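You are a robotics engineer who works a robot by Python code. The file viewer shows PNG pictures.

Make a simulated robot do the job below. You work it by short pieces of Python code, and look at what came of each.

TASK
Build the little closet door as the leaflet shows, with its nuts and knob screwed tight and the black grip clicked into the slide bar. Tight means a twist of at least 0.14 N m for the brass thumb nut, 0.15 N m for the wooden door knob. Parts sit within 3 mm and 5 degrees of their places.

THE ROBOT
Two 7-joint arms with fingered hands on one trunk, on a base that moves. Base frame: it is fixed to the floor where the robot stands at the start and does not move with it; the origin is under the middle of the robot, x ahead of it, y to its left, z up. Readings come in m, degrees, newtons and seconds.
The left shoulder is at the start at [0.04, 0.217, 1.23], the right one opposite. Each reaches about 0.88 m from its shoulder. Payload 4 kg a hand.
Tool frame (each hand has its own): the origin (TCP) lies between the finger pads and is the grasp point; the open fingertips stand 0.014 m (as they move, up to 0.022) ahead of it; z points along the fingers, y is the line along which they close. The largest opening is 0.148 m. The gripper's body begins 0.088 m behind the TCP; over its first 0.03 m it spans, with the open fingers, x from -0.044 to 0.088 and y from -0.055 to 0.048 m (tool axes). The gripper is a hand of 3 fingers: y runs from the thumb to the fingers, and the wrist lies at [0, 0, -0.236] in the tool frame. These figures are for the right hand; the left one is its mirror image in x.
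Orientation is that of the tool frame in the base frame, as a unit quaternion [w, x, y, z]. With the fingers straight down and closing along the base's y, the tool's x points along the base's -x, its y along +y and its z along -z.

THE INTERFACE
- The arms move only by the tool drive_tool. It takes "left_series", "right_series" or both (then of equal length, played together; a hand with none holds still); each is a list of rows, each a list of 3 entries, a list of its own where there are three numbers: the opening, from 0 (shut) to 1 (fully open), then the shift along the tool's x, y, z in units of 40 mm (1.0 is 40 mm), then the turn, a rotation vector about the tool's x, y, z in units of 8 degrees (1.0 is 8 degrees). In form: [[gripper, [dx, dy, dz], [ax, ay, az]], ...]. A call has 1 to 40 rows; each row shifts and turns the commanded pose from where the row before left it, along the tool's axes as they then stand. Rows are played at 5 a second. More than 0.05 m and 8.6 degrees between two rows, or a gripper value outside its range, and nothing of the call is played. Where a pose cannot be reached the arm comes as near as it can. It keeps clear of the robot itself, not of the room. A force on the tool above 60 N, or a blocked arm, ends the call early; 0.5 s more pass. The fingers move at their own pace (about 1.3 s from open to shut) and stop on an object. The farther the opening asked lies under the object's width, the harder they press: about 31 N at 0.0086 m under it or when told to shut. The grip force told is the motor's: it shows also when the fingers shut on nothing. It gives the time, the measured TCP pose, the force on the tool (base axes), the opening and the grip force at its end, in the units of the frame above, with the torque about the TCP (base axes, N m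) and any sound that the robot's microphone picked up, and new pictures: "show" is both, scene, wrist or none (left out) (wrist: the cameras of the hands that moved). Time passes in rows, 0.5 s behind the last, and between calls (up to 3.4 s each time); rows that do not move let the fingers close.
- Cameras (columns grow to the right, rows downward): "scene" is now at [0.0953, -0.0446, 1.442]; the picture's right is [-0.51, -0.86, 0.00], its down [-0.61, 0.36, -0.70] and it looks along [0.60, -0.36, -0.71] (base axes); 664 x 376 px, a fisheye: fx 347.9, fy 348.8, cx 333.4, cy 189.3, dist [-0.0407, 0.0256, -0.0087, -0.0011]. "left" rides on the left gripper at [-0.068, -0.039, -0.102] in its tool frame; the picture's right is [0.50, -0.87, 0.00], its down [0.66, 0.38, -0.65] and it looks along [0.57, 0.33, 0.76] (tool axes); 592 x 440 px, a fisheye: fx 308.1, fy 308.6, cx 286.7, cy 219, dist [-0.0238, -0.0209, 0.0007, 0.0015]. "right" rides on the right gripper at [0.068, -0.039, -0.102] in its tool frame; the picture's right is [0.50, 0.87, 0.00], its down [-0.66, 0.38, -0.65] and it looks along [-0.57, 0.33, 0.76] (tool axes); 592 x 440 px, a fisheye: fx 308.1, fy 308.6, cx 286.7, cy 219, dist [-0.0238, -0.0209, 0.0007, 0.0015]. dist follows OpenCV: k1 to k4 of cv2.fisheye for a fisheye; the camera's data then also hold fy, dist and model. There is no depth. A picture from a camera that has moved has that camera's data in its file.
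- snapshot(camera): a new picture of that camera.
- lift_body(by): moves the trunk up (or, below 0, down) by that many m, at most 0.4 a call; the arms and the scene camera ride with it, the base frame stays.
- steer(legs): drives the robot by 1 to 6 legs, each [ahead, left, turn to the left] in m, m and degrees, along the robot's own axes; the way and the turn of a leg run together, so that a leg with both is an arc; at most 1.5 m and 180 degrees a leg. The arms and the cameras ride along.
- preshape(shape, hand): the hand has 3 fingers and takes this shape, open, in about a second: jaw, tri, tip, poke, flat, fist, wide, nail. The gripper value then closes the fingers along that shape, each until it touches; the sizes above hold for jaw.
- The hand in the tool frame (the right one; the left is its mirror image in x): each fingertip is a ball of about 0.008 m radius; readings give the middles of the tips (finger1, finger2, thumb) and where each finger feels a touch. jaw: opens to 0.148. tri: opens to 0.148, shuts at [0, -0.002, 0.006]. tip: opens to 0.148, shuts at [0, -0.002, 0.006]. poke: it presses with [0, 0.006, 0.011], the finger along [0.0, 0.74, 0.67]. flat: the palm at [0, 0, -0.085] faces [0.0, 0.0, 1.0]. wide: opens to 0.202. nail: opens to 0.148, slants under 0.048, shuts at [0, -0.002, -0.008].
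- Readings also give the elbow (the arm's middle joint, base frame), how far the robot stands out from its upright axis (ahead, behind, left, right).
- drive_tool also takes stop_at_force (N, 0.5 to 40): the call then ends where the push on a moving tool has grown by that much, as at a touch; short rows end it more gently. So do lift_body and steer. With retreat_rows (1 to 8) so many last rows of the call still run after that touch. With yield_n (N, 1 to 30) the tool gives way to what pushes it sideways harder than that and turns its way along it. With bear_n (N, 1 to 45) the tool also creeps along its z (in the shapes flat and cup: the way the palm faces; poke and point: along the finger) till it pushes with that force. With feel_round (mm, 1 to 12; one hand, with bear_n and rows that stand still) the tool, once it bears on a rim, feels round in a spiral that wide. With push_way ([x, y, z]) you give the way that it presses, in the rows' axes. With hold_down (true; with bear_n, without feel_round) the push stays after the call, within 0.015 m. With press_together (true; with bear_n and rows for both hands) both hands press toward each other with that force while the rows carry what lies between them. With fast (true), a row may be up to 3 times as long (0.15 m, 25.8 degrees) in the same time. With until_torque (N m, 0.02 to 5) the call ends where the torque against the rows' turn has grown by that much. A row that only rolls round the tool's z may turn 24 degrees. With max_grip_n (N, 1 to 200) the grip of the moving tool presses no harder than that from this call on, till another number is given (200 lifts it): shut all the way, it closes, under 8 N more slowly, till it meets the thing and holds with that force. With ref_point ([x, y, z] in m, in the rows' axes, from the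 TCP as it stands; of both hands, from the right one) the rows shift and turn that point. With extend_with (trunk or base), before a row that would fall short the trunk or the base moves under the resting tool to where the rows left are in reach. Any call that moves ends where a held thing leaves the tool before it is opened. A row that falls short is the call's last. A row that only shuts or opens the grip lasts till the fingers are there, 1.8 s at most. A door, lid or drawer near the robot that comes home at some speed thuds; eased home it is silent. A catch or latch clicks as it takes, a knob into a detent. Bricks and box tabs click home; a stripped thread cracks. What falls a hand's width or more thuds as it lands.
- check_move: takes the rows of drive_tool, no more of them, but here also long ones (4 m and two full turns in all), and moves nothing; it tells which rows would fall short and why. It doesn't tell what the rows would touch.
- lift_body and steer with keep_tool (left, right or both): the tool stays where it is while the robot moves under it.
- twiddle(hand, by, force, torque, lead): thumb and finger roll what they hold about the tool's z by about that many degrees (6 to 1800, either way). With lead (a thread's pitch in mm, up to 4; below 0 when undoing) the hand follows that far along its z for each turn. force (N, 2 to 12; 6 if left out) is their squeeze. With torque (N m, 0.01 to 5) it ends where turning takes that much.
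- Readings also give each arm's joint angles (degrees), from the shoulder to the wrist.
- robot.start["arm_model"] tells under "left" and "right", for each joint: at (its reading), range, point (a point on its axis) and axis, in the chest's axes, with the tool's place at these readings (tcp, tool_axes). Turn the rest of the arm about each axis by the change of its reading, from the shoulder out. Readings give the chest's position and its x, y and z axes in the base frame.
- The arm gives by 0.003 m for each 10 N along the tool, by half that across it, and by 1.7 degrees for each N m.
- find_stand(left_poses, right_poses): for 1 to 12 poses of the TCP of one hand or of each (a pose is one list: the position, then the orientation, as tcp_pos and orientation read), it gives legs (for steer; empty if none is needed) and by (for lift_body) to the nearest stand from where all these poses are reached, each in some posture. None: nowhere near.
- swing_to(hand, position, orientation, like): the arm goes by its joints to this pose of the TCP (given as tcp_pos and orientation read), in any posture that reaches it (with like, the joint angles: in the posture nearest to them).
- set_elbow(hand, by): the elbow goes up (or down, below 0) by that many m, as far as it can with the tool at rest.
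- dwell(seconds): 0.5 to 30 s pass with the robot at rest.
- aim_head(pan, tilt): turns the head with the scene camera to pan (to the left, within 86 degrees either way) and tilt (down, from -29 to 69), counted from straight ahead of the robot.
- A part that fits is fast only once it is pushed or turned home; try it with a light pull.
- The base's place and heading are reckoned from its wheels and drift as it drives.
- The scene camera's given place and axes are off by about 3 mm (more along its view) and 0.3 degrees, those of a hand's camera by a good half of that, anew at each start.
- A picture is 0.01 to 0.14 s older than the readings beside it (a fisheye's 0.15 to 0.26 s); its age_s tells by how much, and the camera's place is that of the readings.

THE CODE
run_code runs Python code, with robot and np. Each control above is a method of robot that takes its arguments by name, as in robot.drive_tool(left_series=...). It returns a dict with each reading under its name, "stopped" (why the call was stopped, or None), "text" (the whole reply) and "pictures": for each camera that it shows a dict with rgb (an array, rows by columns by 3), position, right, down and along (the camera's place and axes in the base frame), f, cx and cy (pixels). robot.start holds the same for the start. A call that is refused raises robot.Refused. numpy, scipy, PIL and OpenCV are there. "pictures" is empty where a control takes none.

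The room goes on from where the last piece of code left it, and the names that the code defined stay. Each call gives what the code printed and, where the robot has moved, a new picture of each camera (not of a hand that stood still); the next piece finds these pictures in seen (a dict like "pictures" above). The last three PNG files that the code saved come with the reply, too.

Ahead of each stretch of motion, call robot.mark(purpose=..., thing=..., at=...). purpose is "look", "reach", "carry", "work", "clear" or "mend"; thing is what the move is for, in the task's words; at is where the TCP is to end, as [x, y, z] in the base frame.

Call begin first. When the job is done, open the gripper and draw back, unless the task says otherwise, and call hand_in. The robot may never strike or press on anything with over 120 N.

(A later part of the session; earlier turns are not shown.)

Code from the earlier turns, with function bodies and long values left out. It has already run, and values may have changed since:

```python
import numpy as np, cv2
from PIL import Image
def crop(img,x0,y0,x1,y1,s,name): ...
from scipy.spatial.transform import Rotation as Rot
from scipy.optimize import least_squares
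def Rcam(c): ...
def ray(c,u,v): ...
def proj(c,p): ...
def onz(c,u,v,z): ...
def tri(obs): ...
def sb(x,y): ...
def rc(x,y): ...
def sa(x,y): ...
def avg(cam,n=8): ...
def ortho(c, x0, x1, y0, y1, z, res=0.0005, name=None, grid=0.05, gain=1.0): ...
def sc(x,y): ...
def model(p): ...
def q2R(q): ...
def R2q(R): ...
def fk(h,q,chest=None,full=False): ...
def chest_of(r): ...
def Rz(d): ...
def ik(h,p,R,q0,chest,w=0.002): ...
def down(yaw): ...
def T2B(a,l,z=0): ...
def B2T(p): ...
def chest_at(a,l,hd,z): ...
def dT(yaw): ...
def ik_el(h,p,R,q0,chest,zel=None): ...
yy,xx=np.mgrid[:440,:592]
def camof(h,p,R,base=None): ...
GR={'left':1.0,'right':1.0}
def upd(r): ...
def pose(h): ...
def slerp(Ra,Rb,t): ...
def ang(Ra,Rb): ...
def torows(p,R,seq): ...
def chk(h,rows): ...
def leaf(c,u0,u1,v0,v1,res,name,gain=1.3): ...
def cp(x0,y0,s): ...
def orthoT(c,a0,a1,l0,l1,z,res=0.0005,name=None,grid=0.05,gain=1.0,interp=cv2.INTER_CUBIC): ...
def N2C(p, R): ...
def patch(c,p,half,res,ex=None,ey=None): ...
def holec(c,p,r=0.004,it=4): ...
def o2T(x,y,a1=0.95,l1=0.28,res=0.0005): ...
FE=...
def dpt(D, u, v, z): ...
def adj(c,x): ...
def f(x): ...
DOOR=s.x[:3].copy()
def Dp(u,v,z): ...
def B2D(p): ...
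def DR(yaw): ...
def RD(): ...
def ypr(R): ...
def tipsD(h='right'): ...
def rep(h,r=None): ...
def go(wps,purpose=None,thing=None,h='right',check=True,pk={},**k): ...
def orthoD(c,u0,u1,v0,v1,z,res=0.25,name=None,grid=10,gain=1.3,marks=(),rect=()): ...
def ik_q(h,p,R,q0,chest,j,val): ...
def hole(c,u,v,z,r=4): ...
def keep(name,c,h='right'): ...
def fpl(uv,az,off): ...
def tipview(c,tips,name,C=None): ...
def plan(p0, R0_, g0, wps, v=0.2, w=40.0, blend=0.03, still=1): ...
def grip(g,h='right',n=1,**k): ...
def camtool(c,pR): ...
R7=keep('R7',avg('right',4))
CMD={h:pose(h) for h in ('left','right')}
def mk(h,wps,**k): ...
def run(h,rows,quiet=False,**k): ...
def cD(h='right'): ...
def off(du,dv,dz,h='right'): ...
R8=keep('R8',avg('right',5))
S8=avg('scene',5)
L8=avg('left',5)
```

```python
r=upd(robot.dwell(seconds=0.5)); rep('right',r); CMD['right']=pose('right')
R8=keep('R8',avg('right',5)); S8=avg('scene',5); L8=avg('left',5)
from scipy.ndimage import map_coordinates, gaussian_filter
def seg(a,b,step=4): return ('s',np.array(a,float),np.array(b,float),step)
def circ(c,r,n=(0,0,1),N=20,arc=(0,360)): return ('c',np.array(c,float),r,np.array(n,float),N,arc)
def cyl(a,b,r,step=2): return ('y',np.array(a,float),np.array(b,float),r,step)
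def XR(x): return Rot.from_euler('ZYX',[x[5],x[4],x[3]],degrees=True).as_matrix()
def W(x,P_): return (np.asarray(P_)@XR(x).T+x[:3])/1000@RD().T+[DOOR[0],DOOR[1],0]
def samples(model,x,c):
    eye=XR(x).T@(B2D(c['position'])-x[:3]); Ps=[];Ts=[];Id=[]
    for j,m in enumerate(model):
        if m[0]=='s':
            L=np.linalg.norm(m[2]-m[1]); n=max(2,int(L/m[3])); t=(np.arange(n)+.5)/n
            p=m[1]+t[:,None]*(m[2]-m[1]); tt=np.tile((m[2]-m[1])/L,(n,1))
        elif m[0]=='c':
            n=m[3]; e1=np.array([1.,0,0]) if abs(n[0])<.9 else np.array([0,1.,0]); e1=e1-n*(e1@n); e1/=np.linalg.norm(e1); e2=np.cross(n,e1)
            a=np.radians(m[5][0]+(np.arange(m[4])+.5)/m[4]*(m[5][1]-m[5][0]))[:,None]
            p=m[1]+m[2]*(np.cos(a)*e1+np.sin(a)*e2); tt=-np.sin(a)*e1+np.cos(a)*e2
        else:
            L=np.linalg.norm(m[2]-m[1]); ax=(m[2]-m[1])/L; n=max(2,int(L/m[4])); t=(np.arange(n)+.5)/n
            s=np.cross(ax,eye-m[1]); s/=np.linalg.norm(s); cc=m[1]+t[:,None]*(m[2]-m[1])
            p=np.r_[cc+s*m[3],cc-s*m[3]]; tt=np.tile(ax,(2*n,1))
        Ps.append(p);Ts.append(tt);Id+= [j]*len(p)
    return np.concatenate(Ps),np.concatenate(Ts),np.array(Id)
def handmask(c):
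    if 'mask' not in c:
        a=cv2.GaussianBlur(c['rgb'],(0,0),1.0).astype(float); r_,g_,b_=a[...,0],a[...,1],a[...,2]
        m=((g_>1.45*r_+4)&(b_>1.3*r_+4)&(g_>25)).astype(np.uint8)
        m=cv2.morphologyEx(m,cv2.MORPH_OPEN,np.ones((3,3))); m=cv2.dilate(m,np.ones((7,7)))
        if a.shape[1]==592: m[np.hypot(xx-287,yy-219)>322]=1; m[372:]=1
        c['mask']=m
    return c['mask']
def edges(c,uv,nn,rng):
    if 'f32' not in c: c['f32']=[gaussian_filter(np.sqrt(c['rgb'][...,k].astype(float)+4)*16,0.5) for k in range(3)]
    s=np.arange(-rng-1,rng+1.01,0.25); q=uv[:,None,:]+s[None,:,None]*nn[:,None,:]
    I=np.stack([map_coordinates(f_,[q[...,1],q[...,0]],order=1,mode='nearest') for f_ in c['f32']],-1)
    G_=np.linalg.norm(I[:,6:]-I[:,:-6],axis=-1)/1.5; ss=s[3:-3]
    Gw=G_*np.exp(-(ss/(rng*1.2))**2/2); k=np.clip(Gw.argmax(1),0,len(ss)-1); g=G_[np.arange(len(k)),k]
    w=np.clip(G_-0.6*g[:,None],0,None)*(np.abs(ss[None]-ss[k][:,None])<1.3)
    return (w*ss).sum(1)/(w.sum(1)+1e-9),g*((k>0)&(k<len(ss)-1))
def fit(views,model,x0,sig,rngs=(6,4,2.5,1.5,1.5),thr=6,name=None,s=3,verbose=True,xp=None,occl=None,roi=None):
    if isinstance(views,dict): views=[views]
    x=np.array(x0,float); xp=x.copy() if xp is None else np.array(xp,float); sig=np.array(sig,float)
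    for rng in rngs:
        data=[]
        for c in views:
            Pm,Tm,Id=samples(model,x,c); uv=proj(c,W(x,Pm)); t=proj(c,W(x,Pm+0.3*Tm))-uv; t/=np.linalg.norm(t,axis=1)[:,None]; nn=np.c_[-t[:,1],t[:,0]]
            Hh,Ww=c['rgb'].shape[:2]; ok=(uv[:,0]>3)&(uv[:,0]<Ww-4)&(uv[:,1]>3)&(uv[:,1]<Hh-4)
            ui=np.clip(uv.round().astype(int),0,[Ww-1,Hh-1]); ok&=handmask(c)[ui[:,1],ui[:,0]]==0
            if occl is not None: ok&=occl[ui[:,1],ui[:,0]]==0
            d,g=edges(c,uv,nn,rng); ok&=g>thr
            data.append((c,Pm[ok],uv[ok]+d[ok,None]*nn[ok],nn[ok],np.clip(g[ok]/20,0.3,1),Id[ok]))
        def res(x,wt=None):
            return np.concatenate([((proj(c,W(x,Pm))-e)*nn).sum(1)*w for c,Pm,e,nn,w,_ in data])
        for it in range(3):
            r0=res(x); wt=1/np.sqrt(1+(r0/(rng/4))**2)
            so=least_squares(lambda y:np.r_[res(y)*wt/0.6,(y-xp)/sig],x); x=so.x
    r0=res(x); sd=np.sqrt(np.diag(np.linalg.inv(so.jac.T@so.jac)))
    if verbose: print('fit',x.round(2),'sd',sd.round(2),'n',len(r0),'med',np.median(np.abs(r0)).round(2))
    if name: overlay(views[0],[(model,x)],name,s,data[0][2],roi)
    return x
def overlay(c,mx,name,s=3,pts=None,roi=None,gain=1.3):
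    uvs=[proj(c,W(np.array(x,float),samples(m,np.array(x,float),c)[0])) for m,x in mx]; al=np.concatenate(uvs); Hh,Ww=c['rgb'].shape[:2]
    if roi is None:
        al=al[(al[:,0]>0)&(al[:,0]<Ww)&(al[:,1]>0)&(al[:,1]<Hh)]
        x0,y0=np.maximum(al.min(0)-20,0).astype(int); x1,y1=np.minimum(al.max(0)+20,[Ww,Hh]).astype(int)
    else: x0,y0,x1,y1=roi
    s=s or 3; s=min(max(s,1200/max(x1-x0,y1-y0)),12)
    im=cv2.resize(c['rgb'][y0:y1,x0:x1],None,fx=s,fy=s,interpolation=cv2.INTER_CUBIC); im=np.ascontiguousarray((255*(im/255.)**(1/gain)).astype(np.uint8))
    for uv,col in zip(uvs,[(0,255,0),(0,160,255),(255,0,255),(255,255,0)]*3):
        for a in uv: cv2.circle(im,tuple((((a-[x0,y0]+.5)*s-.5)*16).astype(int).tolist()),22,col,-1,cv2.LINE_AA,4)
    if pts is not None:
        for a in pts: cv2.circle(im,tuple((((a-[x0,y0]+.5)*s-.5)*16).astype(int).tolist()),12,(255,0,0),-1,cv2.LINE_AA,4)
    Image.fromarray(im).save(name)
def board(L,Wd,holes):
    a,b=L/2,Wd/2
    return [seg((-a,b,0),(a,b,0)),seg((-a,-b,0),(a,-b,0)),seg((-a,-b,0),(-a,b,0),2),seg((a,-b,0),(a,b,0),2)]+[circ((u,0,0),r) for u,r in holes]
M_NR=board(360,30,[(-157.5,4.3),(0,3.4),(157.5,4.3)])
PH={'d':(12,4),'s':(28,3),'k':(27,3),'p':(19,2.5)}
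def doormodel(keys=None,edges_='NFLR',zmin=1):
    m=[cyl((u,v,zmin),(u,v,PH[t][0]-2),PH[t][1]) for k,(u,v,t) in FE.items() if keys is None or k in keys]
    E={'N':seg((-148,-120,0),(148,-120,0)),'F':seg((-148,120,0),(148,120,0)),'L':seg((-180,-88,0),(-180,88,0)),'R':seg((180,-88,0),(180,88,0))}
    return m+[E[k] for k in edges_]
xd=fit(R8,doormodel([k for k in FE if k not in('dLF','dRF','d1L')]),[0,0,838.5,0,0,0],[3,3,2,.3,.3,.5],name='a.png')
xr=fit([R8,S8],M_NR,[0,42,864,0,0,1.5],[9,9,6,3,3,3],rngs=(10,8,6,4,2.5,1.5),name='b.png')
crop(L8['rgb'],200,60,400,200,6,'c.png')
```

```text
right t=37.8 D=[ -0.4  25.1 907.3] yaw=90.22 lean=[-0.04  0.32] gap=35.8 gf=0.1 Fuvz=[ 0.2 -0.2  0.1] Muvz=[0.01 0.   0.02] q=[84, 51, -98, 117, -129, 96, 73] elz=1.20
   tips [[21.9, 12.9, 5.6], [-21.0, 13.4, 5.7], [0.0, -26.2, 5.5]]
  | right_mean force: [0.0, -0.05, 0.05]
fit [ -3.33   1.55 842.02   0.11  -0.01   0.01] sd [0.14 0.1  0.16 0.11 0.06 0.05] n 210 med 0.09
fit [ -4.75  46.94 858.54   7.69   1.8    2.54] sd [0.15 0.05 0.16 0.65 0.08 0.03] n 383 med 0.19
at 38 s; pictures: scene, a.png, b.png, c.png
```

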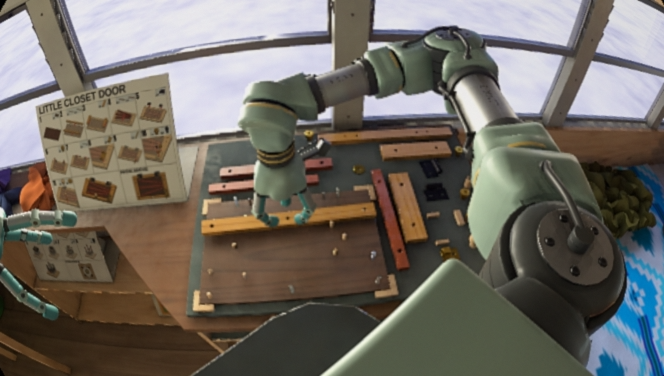

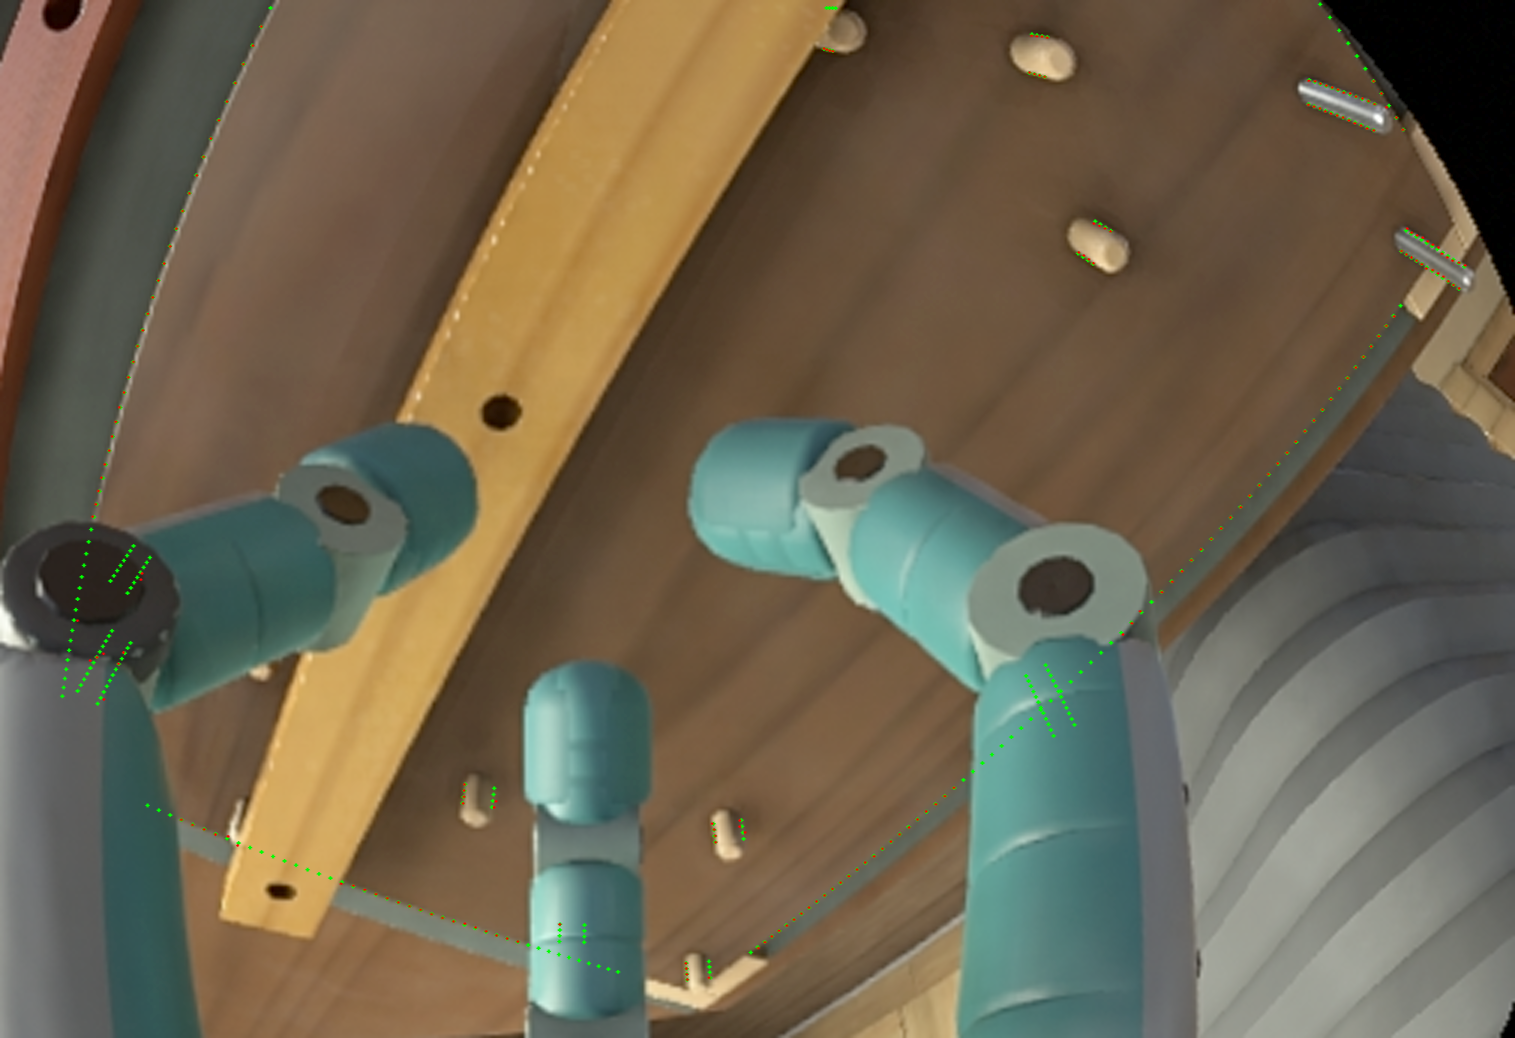

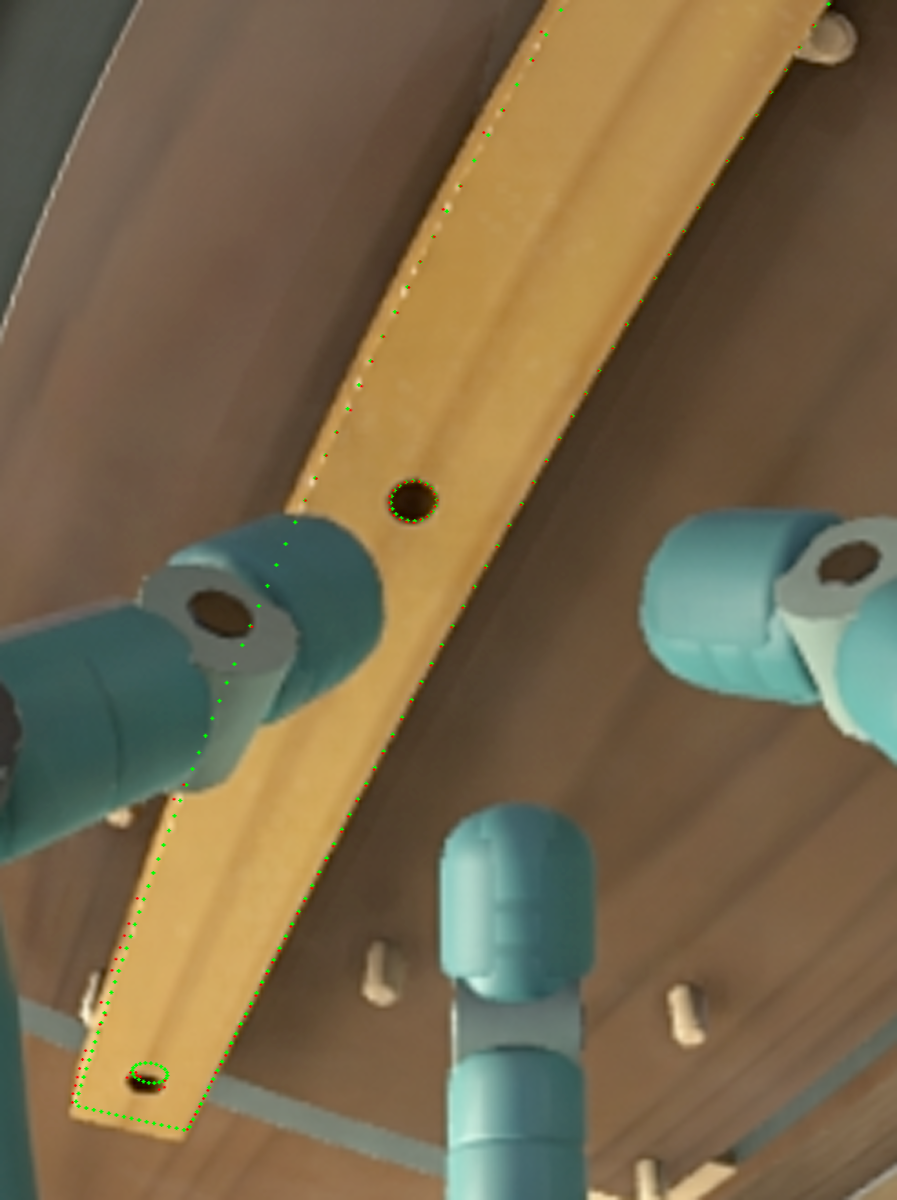

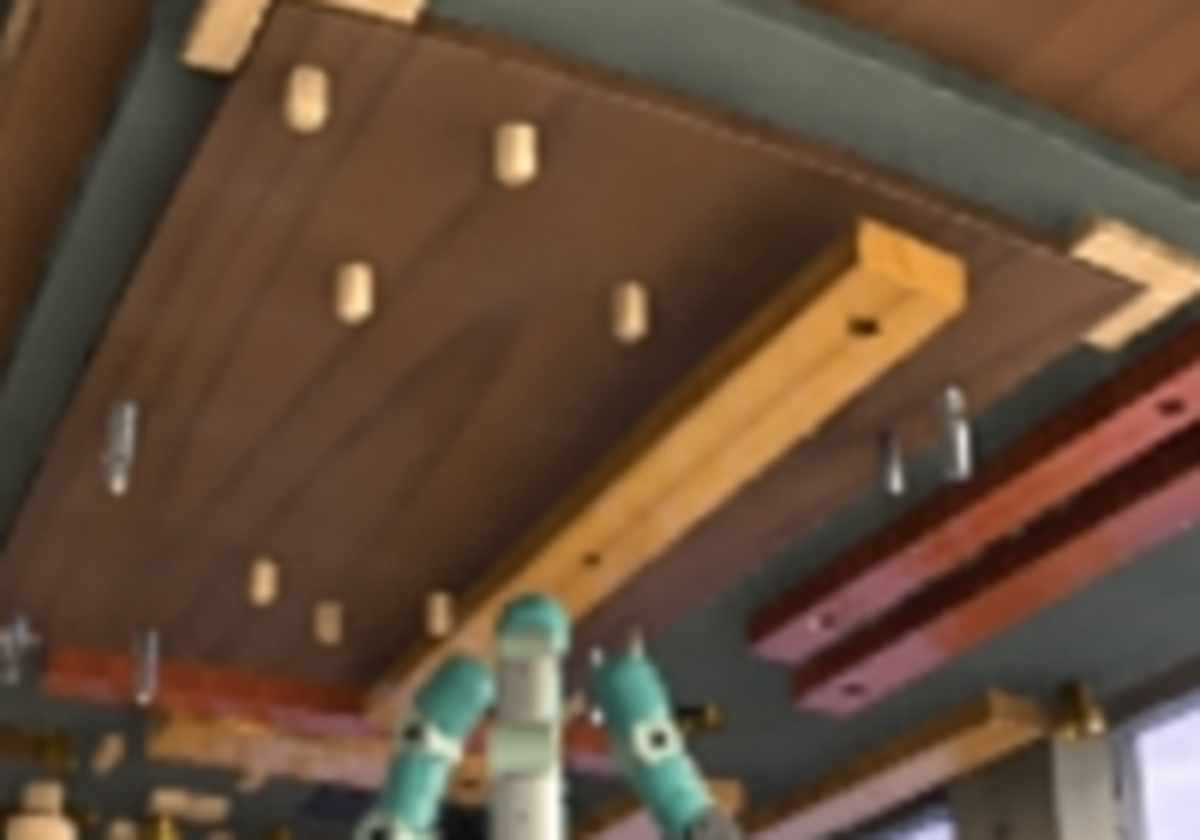

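```python
for k,g in [('nrL',(-160,40)),('nrM',(-4,47))]:
    for z in (862,868):
        p,uv,d=hole(R8,*g,z); print(k,p.round(1),round(d,1))
xr=fit(R8,M_NR[1:],[-3.3,47,863,0,1.8,3.0],[2,5,4,4,1,2],rngs=(8,6,4,2.5,1.5),name='b.png')
xs=fit(S8,doormodel([k for k in FE if k not in('dLF','dRF','d1L')],'LR'),[0,0,838.5,0,0,0],[3,3,2,.3,.3,.5],rngs=(3,2,1.5))
xl=fit(L8,doormodel([k for k in FE if k not in('dLF','dRF','d1L')],'NF'),[0,-5,841,0,0,0],[5,5,4,.3,.3,.5],rngs=(5,3,2,1.5),name='a.png')
xrl=fit(L8,M_NR+[seg((-180,-15,-15),(100,-15,-15)),seg((-180,-15,-15),(-180,15,-15),2)],xl+[0,45,21,0,1.8,3],[5,5,4,8,1,2],rngs=(5,3,2,1.5),name='c.png')
```

```text
nrL [-170.1   39.7  862. ] 9.0
nrL [-160.5   40.8  868. ] 8.6
nrM [ -3.3  47.6 862. ] 7.0
nrM [ -0.5  48.3 868. ] 6.8
fit [ -3.87  47.44 860.85   7.67   2.42   2.44] sd [0.57 0.22 1.18 0.97 0.3  0.07] n 123 med 0.08
fit [ -0.85  -5.04 845.65   0.    -0.28   0.05] sd [0.12 0.4  0.86 0.29 0.2  0.08] n 261 med 0.27
fit [ -3.08  -5.37 840.92  -0.2   -0.12   0.24] sd [0.48 0.22 0.61 0.18 0.2  0.05] n 299 med 0.17
fit [  6.11  44.14 857.38   8.24   0.95   1.99] sd [1.86 1.09 1.16 0.65 0.2  0.19] n 316 med 0.18
at 38 s; pictures: b.png, a.png, c.png
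```

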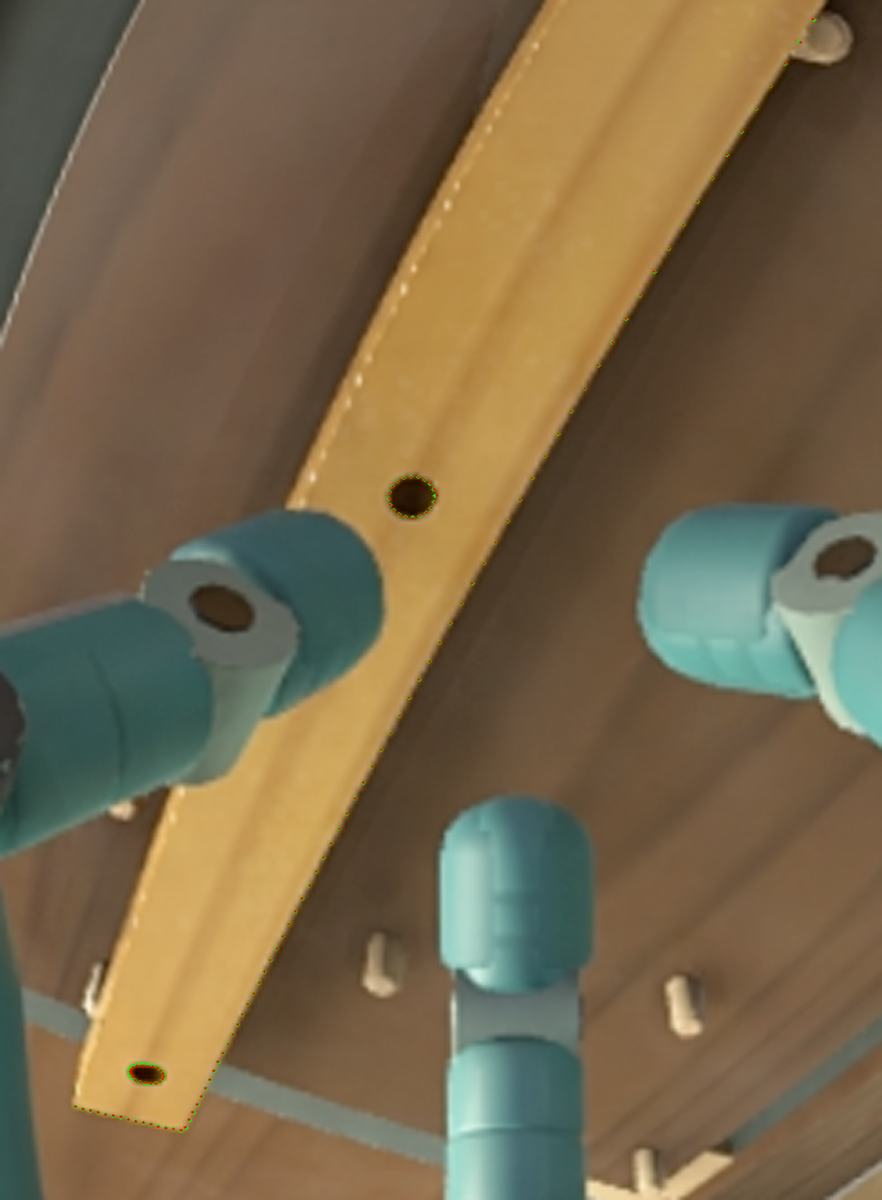

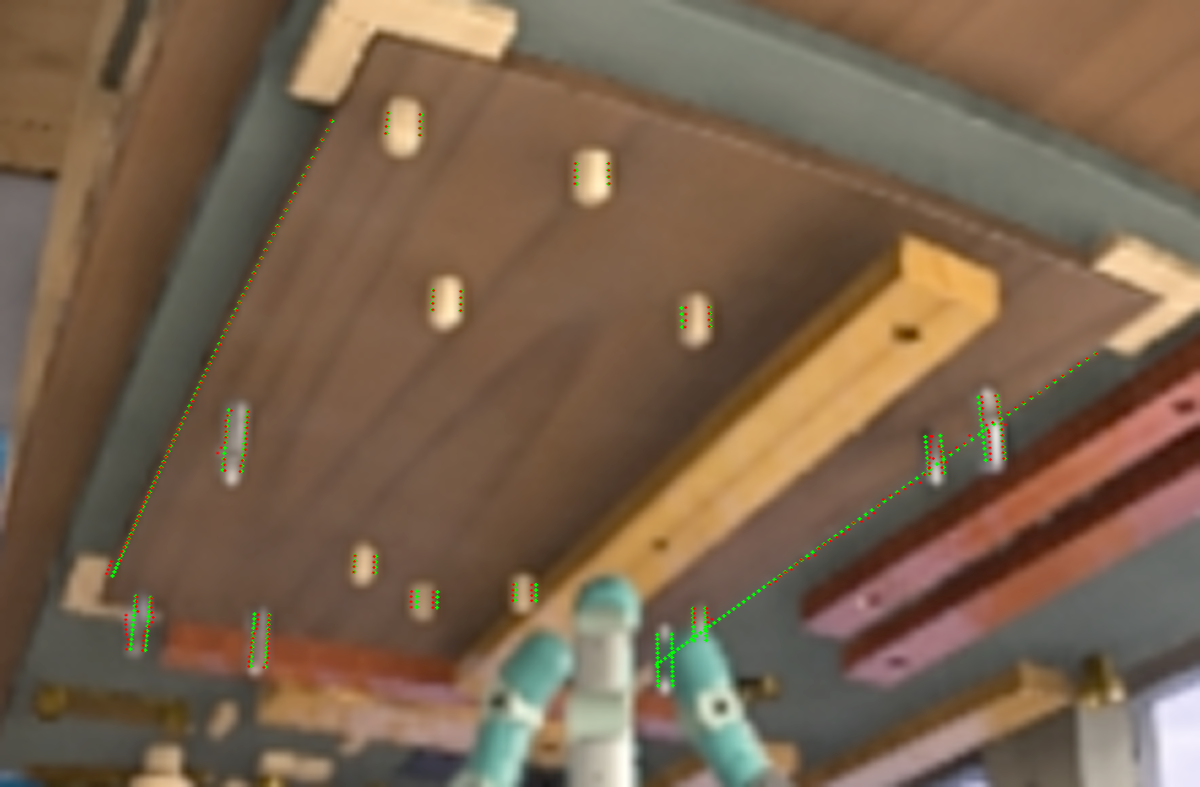

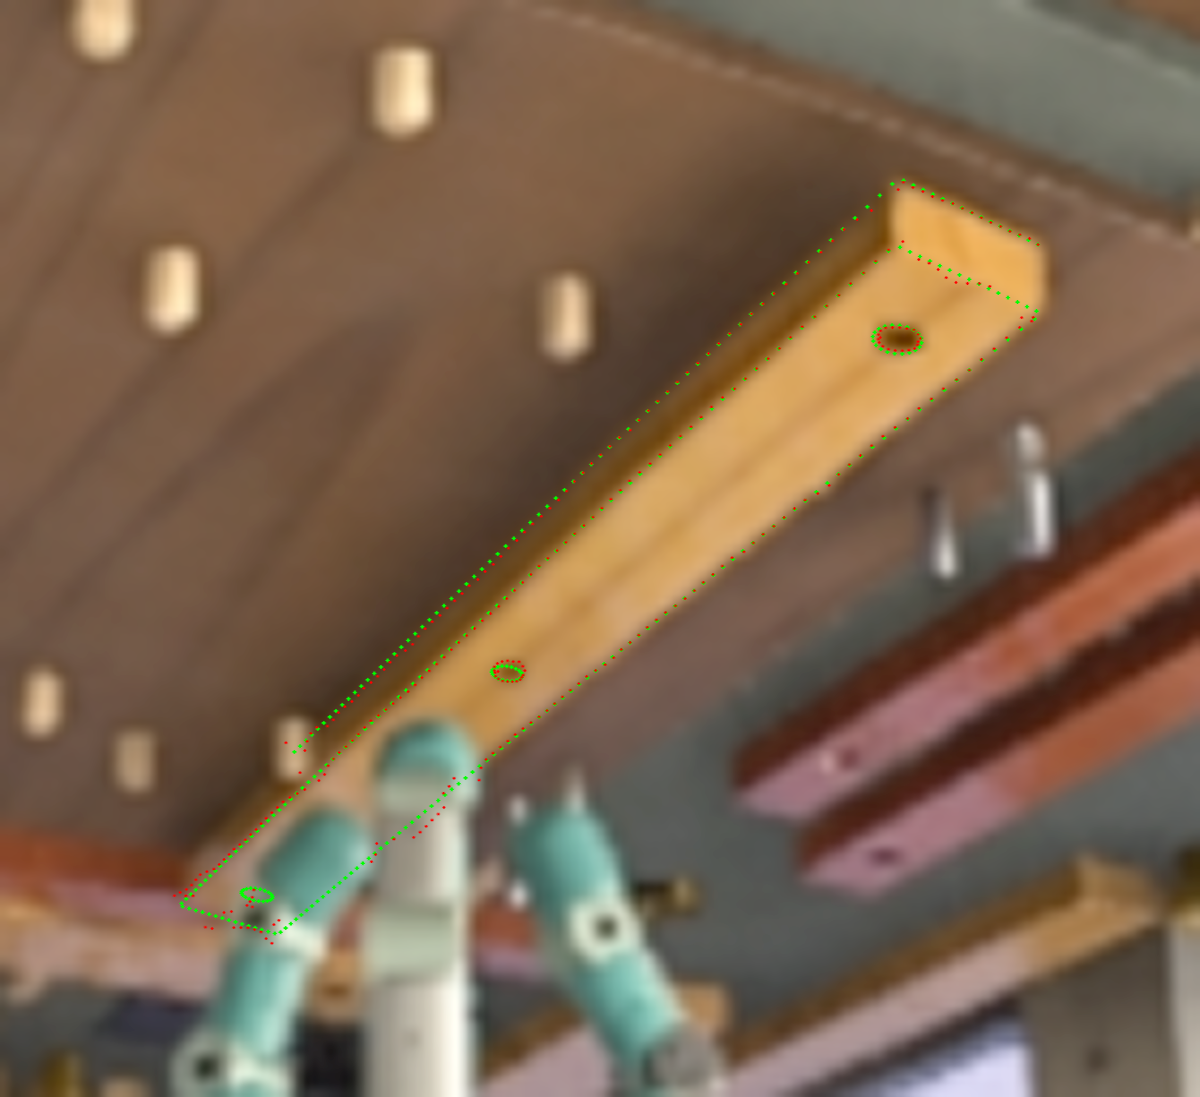

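```python
def Rw(rx,ry,rz): return RD()@XR([0,0,0,rx,ry,rz])@RD().T
Rg=Rw(5,2,2.45)@DR(90)
go([dict(p=Dp(-1,37,880),R=Rg,g=0.42,v=0.06),dict(p=Dp(-1,37,868),v=0.03)],'mend','front rail',pk=dict(still=1,blend=0.005))
go([dict(p=Dp(-1,37,854))],pk=dict(v=0.02,still=0),stop_at_force=2)
r=grip(0.0,n=2,max_grip_n=20)
```

```text
right t=39.4 D=[ -0.7  38.2 867.2] yaw=92.11 lean=[-2.33  4.97] gap=61.8 gf=0.0 Fuvz=[ 0.2 -0.4  0.1] Muvz=[-0.   -0.03 -0.01] q=[78, 51, -100, 117, -138, 90, 76] elz=1.18
   tips [[33.5, 19.4, 5.6], [-34.4, 19.0, 6.2], [0.4, -39.2, 6.2]]
right t=41.0 D=[ -1.3  39.  859.1] yaw=92.12 lean=[-2.3   4.81] gap=61.6 gf=0.0 Fuvz=[0.7 0.1 1.1] Muvz=[ 0.01 -0.06 -0.04] q=[77, 51, -100, 116, -138, 90, 76] elz=1.17
   tips [[33.3, 19.4, 5.5], [-34.4, 19.0, 6.2], [0.4, -39.2, 6.2]]
  STOPPED: stopped in row 5 (right hand): the force on the tool changed by as much as was asked; the commanded pose now lies on the row's line, as far along as the tool got
  | right_touch: [[0.0313, 0.0228, 0.0157], -, -]
  | stopped in row 5 (right hand): the force on the tool changed by as much as was asked; the commanded pose now lies on the row's line, as far along as the tool got
right t=42.8 D=[ -1.9  38.7 859.1] yaw=92.12 lean=[-2.4   4.87] gap=34.8 gf=20.4 Fuvz=[-1.2  0.3 -1.6] Muvz=[ 0.02 -0.   -0.03] q=[77, 51, -100, 116, -138, 89, 76] elz=1.17
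   tips [[13.3, 11.7, 2.3], [-9.4, 11.2, 3.2], [-0.4, -28.4, 6.0]]
  | right_mean force: [0.12, 0.32, 0.11]
  | right_touch: [[0.0133, 0.0061, 0.0031], [-0.0099, 0.0057, 0.0032], [-0.0003, -0.0233, 0.0057]]
at 43 s; pictures: scene, right
```

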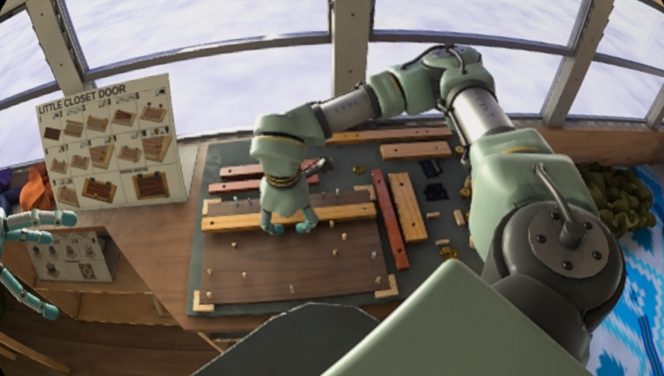

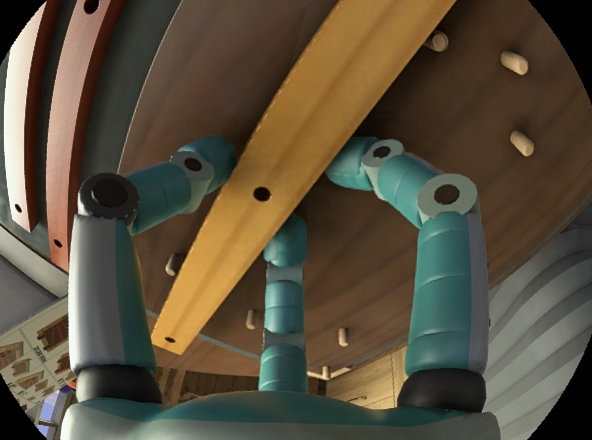

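```python
go([dict(p=off(0,0,14),R=Rw(3,0.5,2.3)@DR(90),v=0.025),dict(p=off(0,-5,30),R=Rw(0,0,1.5)@DR(90),v=0.04)],'mend','front rail',pk=dict(blend=0.004,still=2))
R9=keep('R9',avg('right',5)); L9=avg('left',5)
ALLK=list(FE)
xd=fit(R9,doormodel(),[-3,1.5,842,0,0,0],[3,3,2,.3,.3,.5],name='a.png')
t=B2D(pose('right')[0])
xr=fit(R9,M_NR,t+[-2,10.5,2,0,0,1.5] if False else np.r_[t+[-2,10.5,2],0,0,1.5],[3,3,2,5,3,2],rngs=(10,8,6,4,2.5,1.5),name='b.png')
crop(L9['rgb'],200,60,400,230,6,'c.png')
```

```text
right t=45.1 D=[ -1.   34.1 888.5] yaw=91.78 lean=[-0.16 -0.02] gap=32.5 gf=20.2 Fuvz=[ 0.   0.2 -0.3] Muvz=[-0.03 -0.02 -0.02] q=[81, 51, -98, 114, -130, 94, 70] elz=1.19
   tips [[7.7, 10.5, -1.0], [-5.2, 10.6, 0.1], [-0.4, -28.4, 6.0]]
  | right_mean force: [-0.24, -0.09, -0.51]
  | right_touch: [[0.0061, 0.0071, 0.0018], [-0.003, 0.0069, 0.0008], [0.0002, -0.0229, 0.0051]]
fit [ -2.75  -1.33 841.98  -0.08  -0.1   -0.09] sd [0.15 0.09 0.17 0.1  0.06 0.05] n 209 med 0.12
fit [ -2.1   44.73 892.43  -6.03   2.47   1.45] sd [0.26 0.08 0.35 1.13 0.09 0.04] n 179 med 0.17
at 45 s; pictures: scene, right, a.png, b.png, c.png
```

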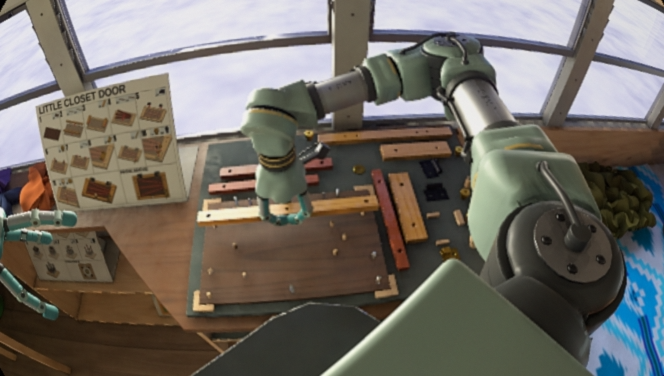

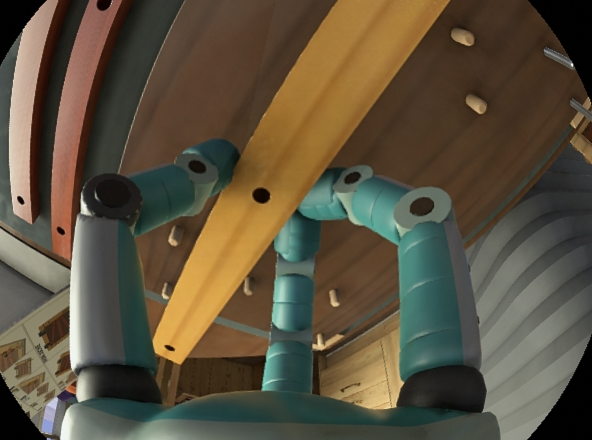

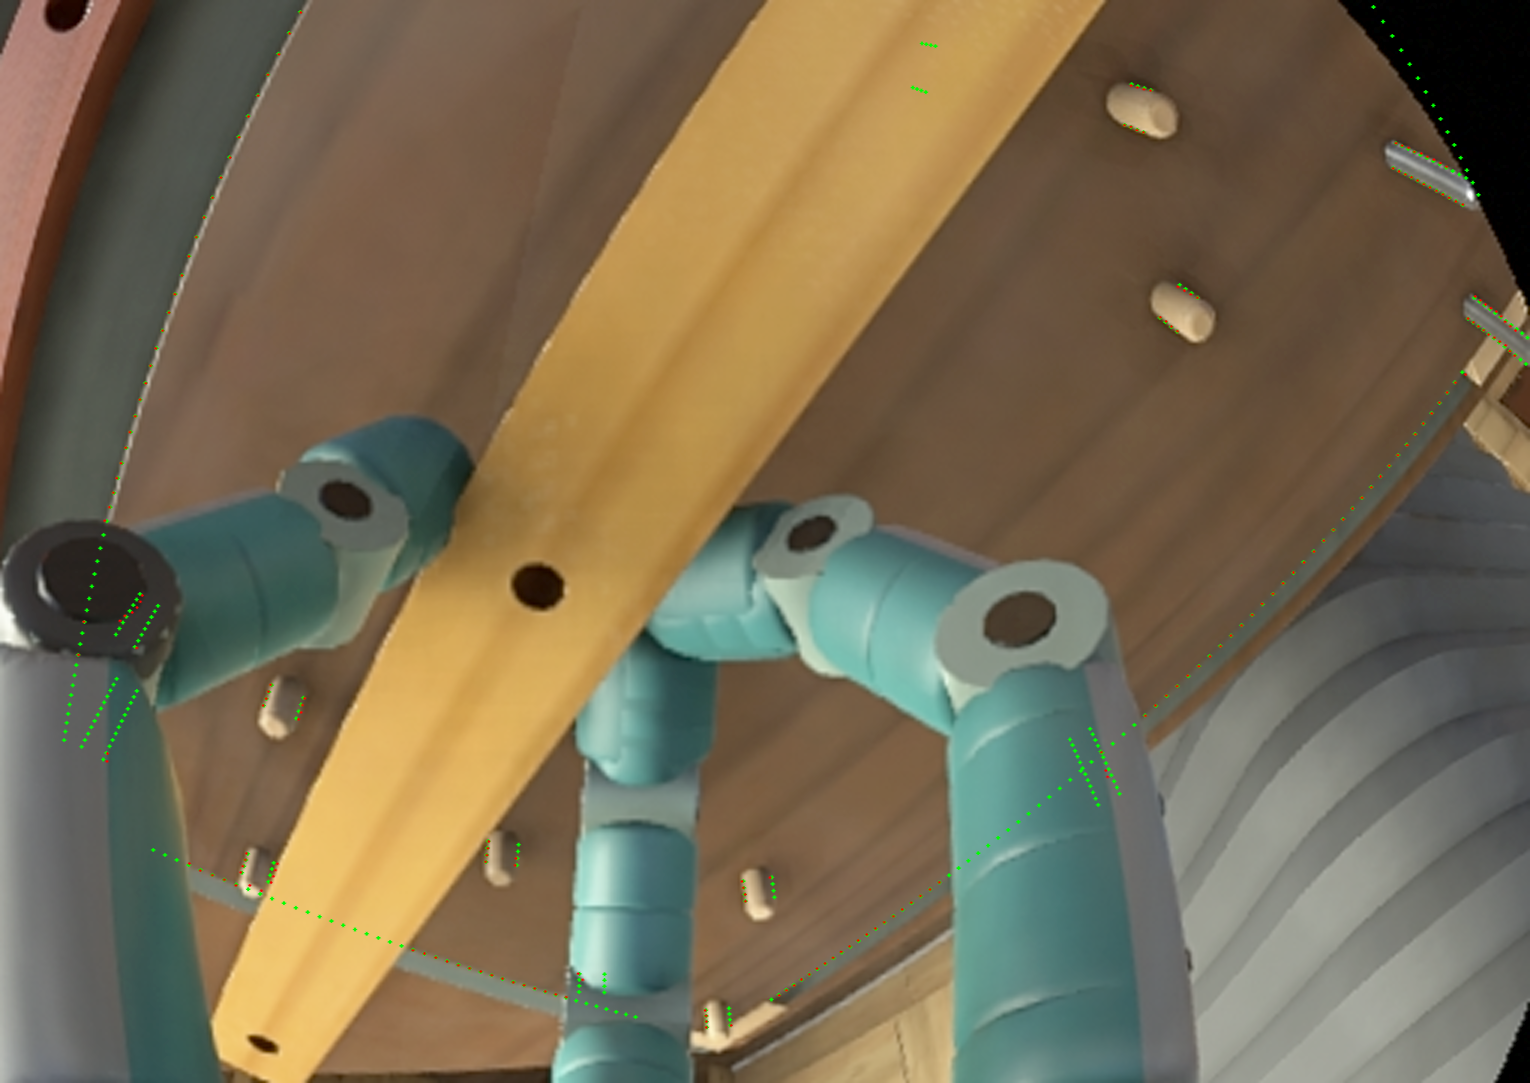

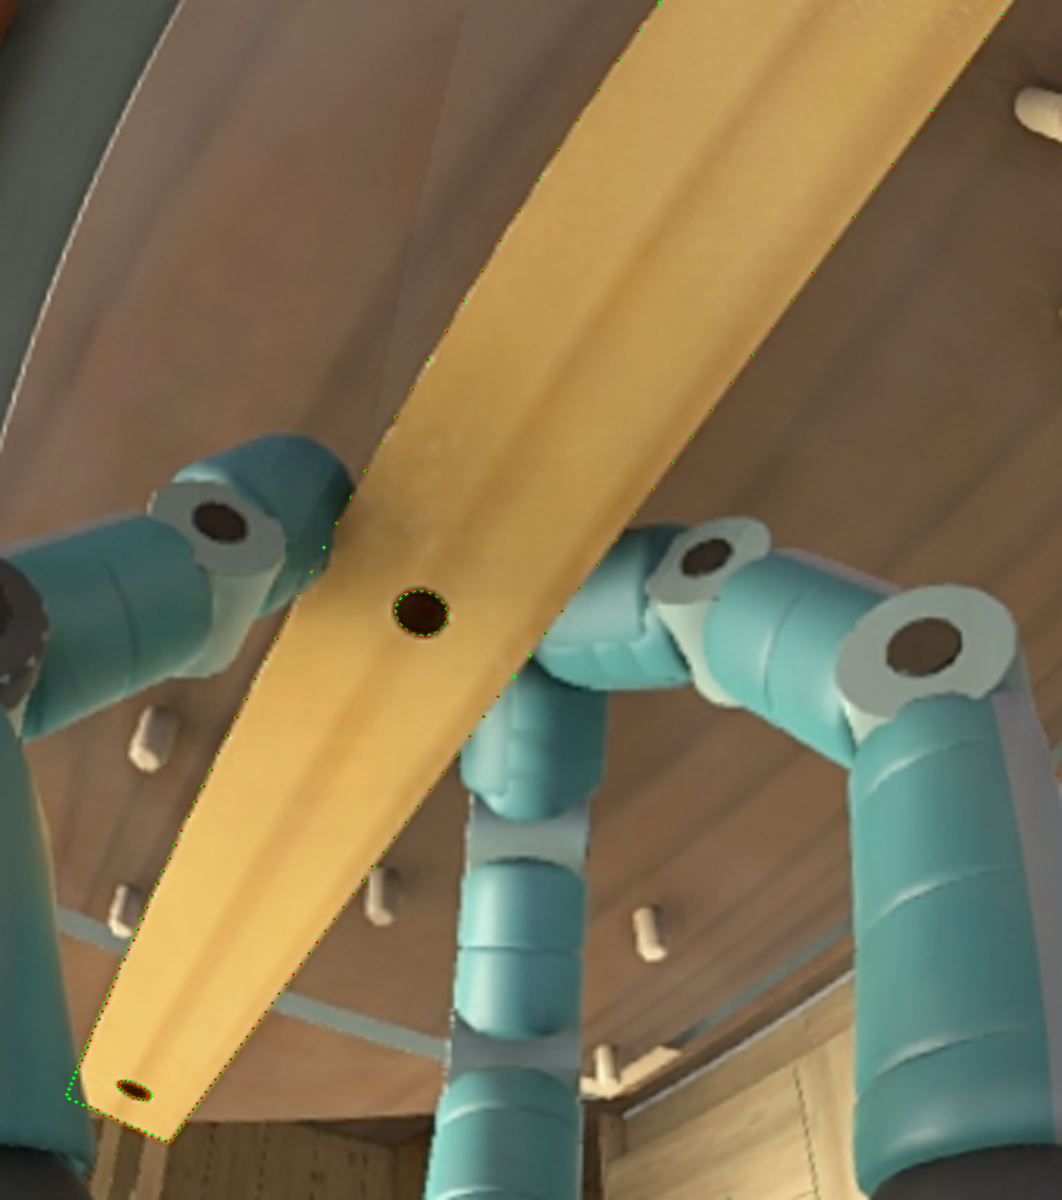

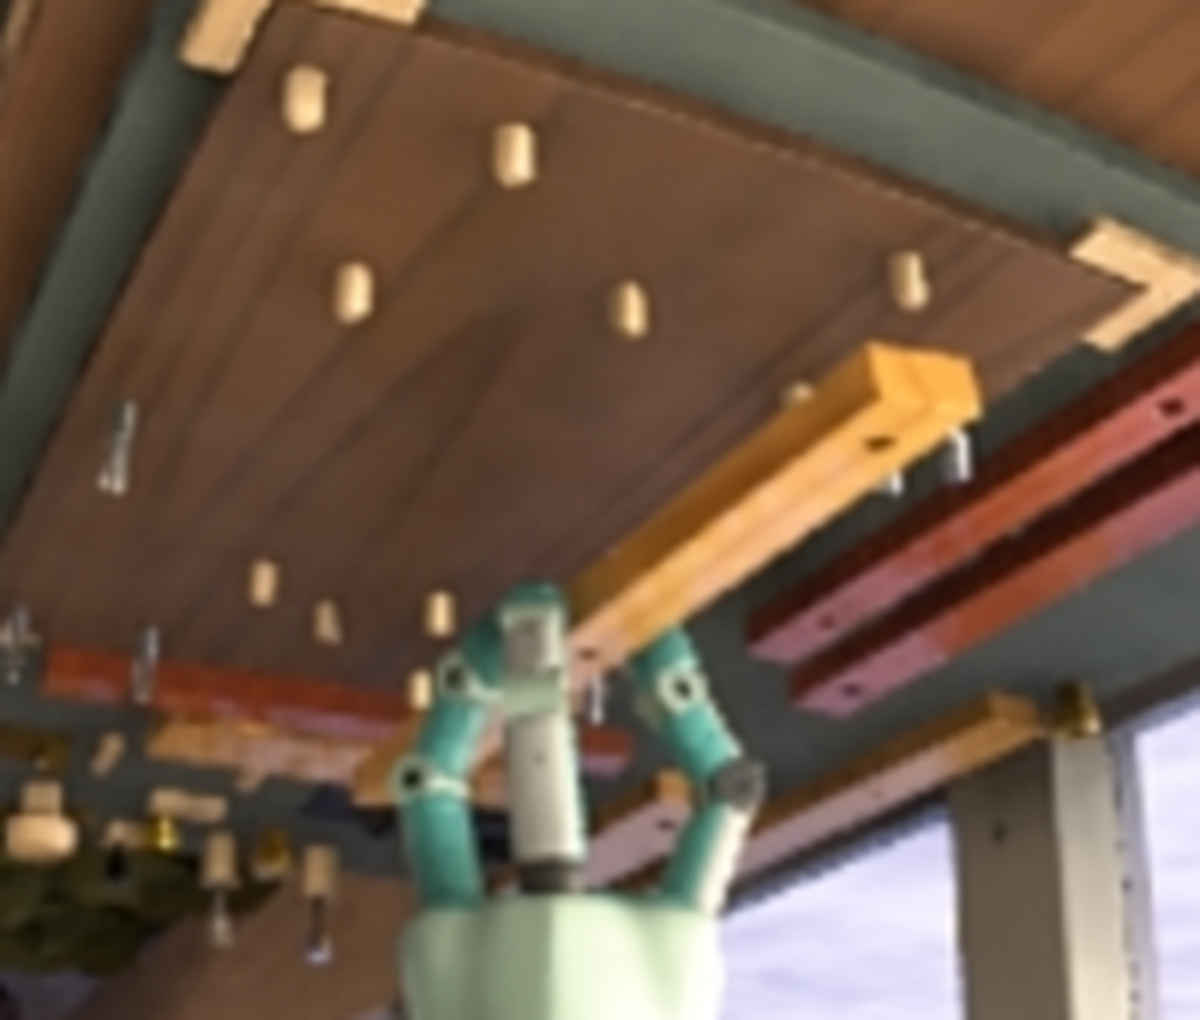

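```python
ZP=840.2
def fixcam(c,xd):
    # move the camera so that the panel sits at its nominal place
    Rd=RD()@XR(xd)@RD().T; o=W(np.array(xd),np.zeros(3)); o0=Dp(0,0,ZP)
    c2=dict(c); c2['position']=o0+Rd.T@(c['position']-o); Rc=Rd.T@Rcam(c); c2['right'],c2['down'],c2['along']=Rc.T; return c2
def box(lo,hi,step=3): return ('b',np.array(lo,float),np.array(hi,float),step)
_samples0=samples
def samples(model,x,c):
    eye=XR(x).T@(B2D(c['position'])-x[:3]); out=[]
    for m in model:
        if m[0]!='b': out.append(m); continue
        lo,hi=m[1],m[2]; cen=(lo+hi)/2; dist=np.linalg.norm(eye-cen); px=dist/c['f']
        for k in range(3):
            i,j=[a for a in range(3) if a!=k]
            for si in (0,1):
                for sj in (0,1):
                    a=lo.copy(); a[i]=(lo,hi)[si][i]; a[j]=(lo,hi)[sj][j]; b=a.copy(); b[k]=hi[k]; mid=(a+b)/2; d=np.linalg.norm(eye-mid)
                    fi=(eye[i]-a[i])*(2*si-1)/d; fj=(eye[j]-a[j])*(2*sj-1)/d
                    if fi<=0 and fj<=0: continue
                    if fi>0 and fj>0 and min(fi*(hi[j]-lo[j]),fj*(hi[i]-lo[i]))<4*px: continue
                    out.append(seg(a,b,min(m[3],max(1,(hi[k]-lo[k])/8))))
    return _samples0(out,x,c)
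def board(L,Wd,holes,T=14): return [box((-L/2,-Wd/2,-T),(L/2,Wd/2,0))]+[circ((u,0,0),r) for u,r in holes]
M_NR=board(360,30,[(-157.5,4.3),(0,3.4),(157.5,4.3)])
R9f=fixcam(R9,xd)
XL=fit(L9,doormodel(None,'NF'),xl,[5,5,4,.3,.3,.5],rngs=(3,2,1.5)); L9f=fixcam(L9,XL)
x0=xr-xd+[0,0,ZP,0,0,0]
xr1=fit([L9f],M_NR,x0,[1,1,1,5,1,1],rngs=(4,3,2,1.5),name='a.png')
xr2=fit([R9f,L9f],M_NR,x0,[3,3,2,5,3,2],rngs=(4,3,2,1.5),name='b.png')
```

```text
fit [ -1.71  -5.07 840.62  -0.24   0.16   0.28] sd [0.51 0.25 0.57 0.18 0.14 0.05] n 360 med 0.22
fit [  1.7   46.21 892.19  -8.31   1.98   1.97] sd [0.77 0.47 0.44 0.63 0.11 0.12] n 312 med 0.18
fit [  1.14  46.24 891.39  -5.84   2.19   1.69] sd [0.1  0.05 0.09 0.44 0.05 0.02] n 538 med 0.25
at 45 s; pictures: a.png, b.png
```

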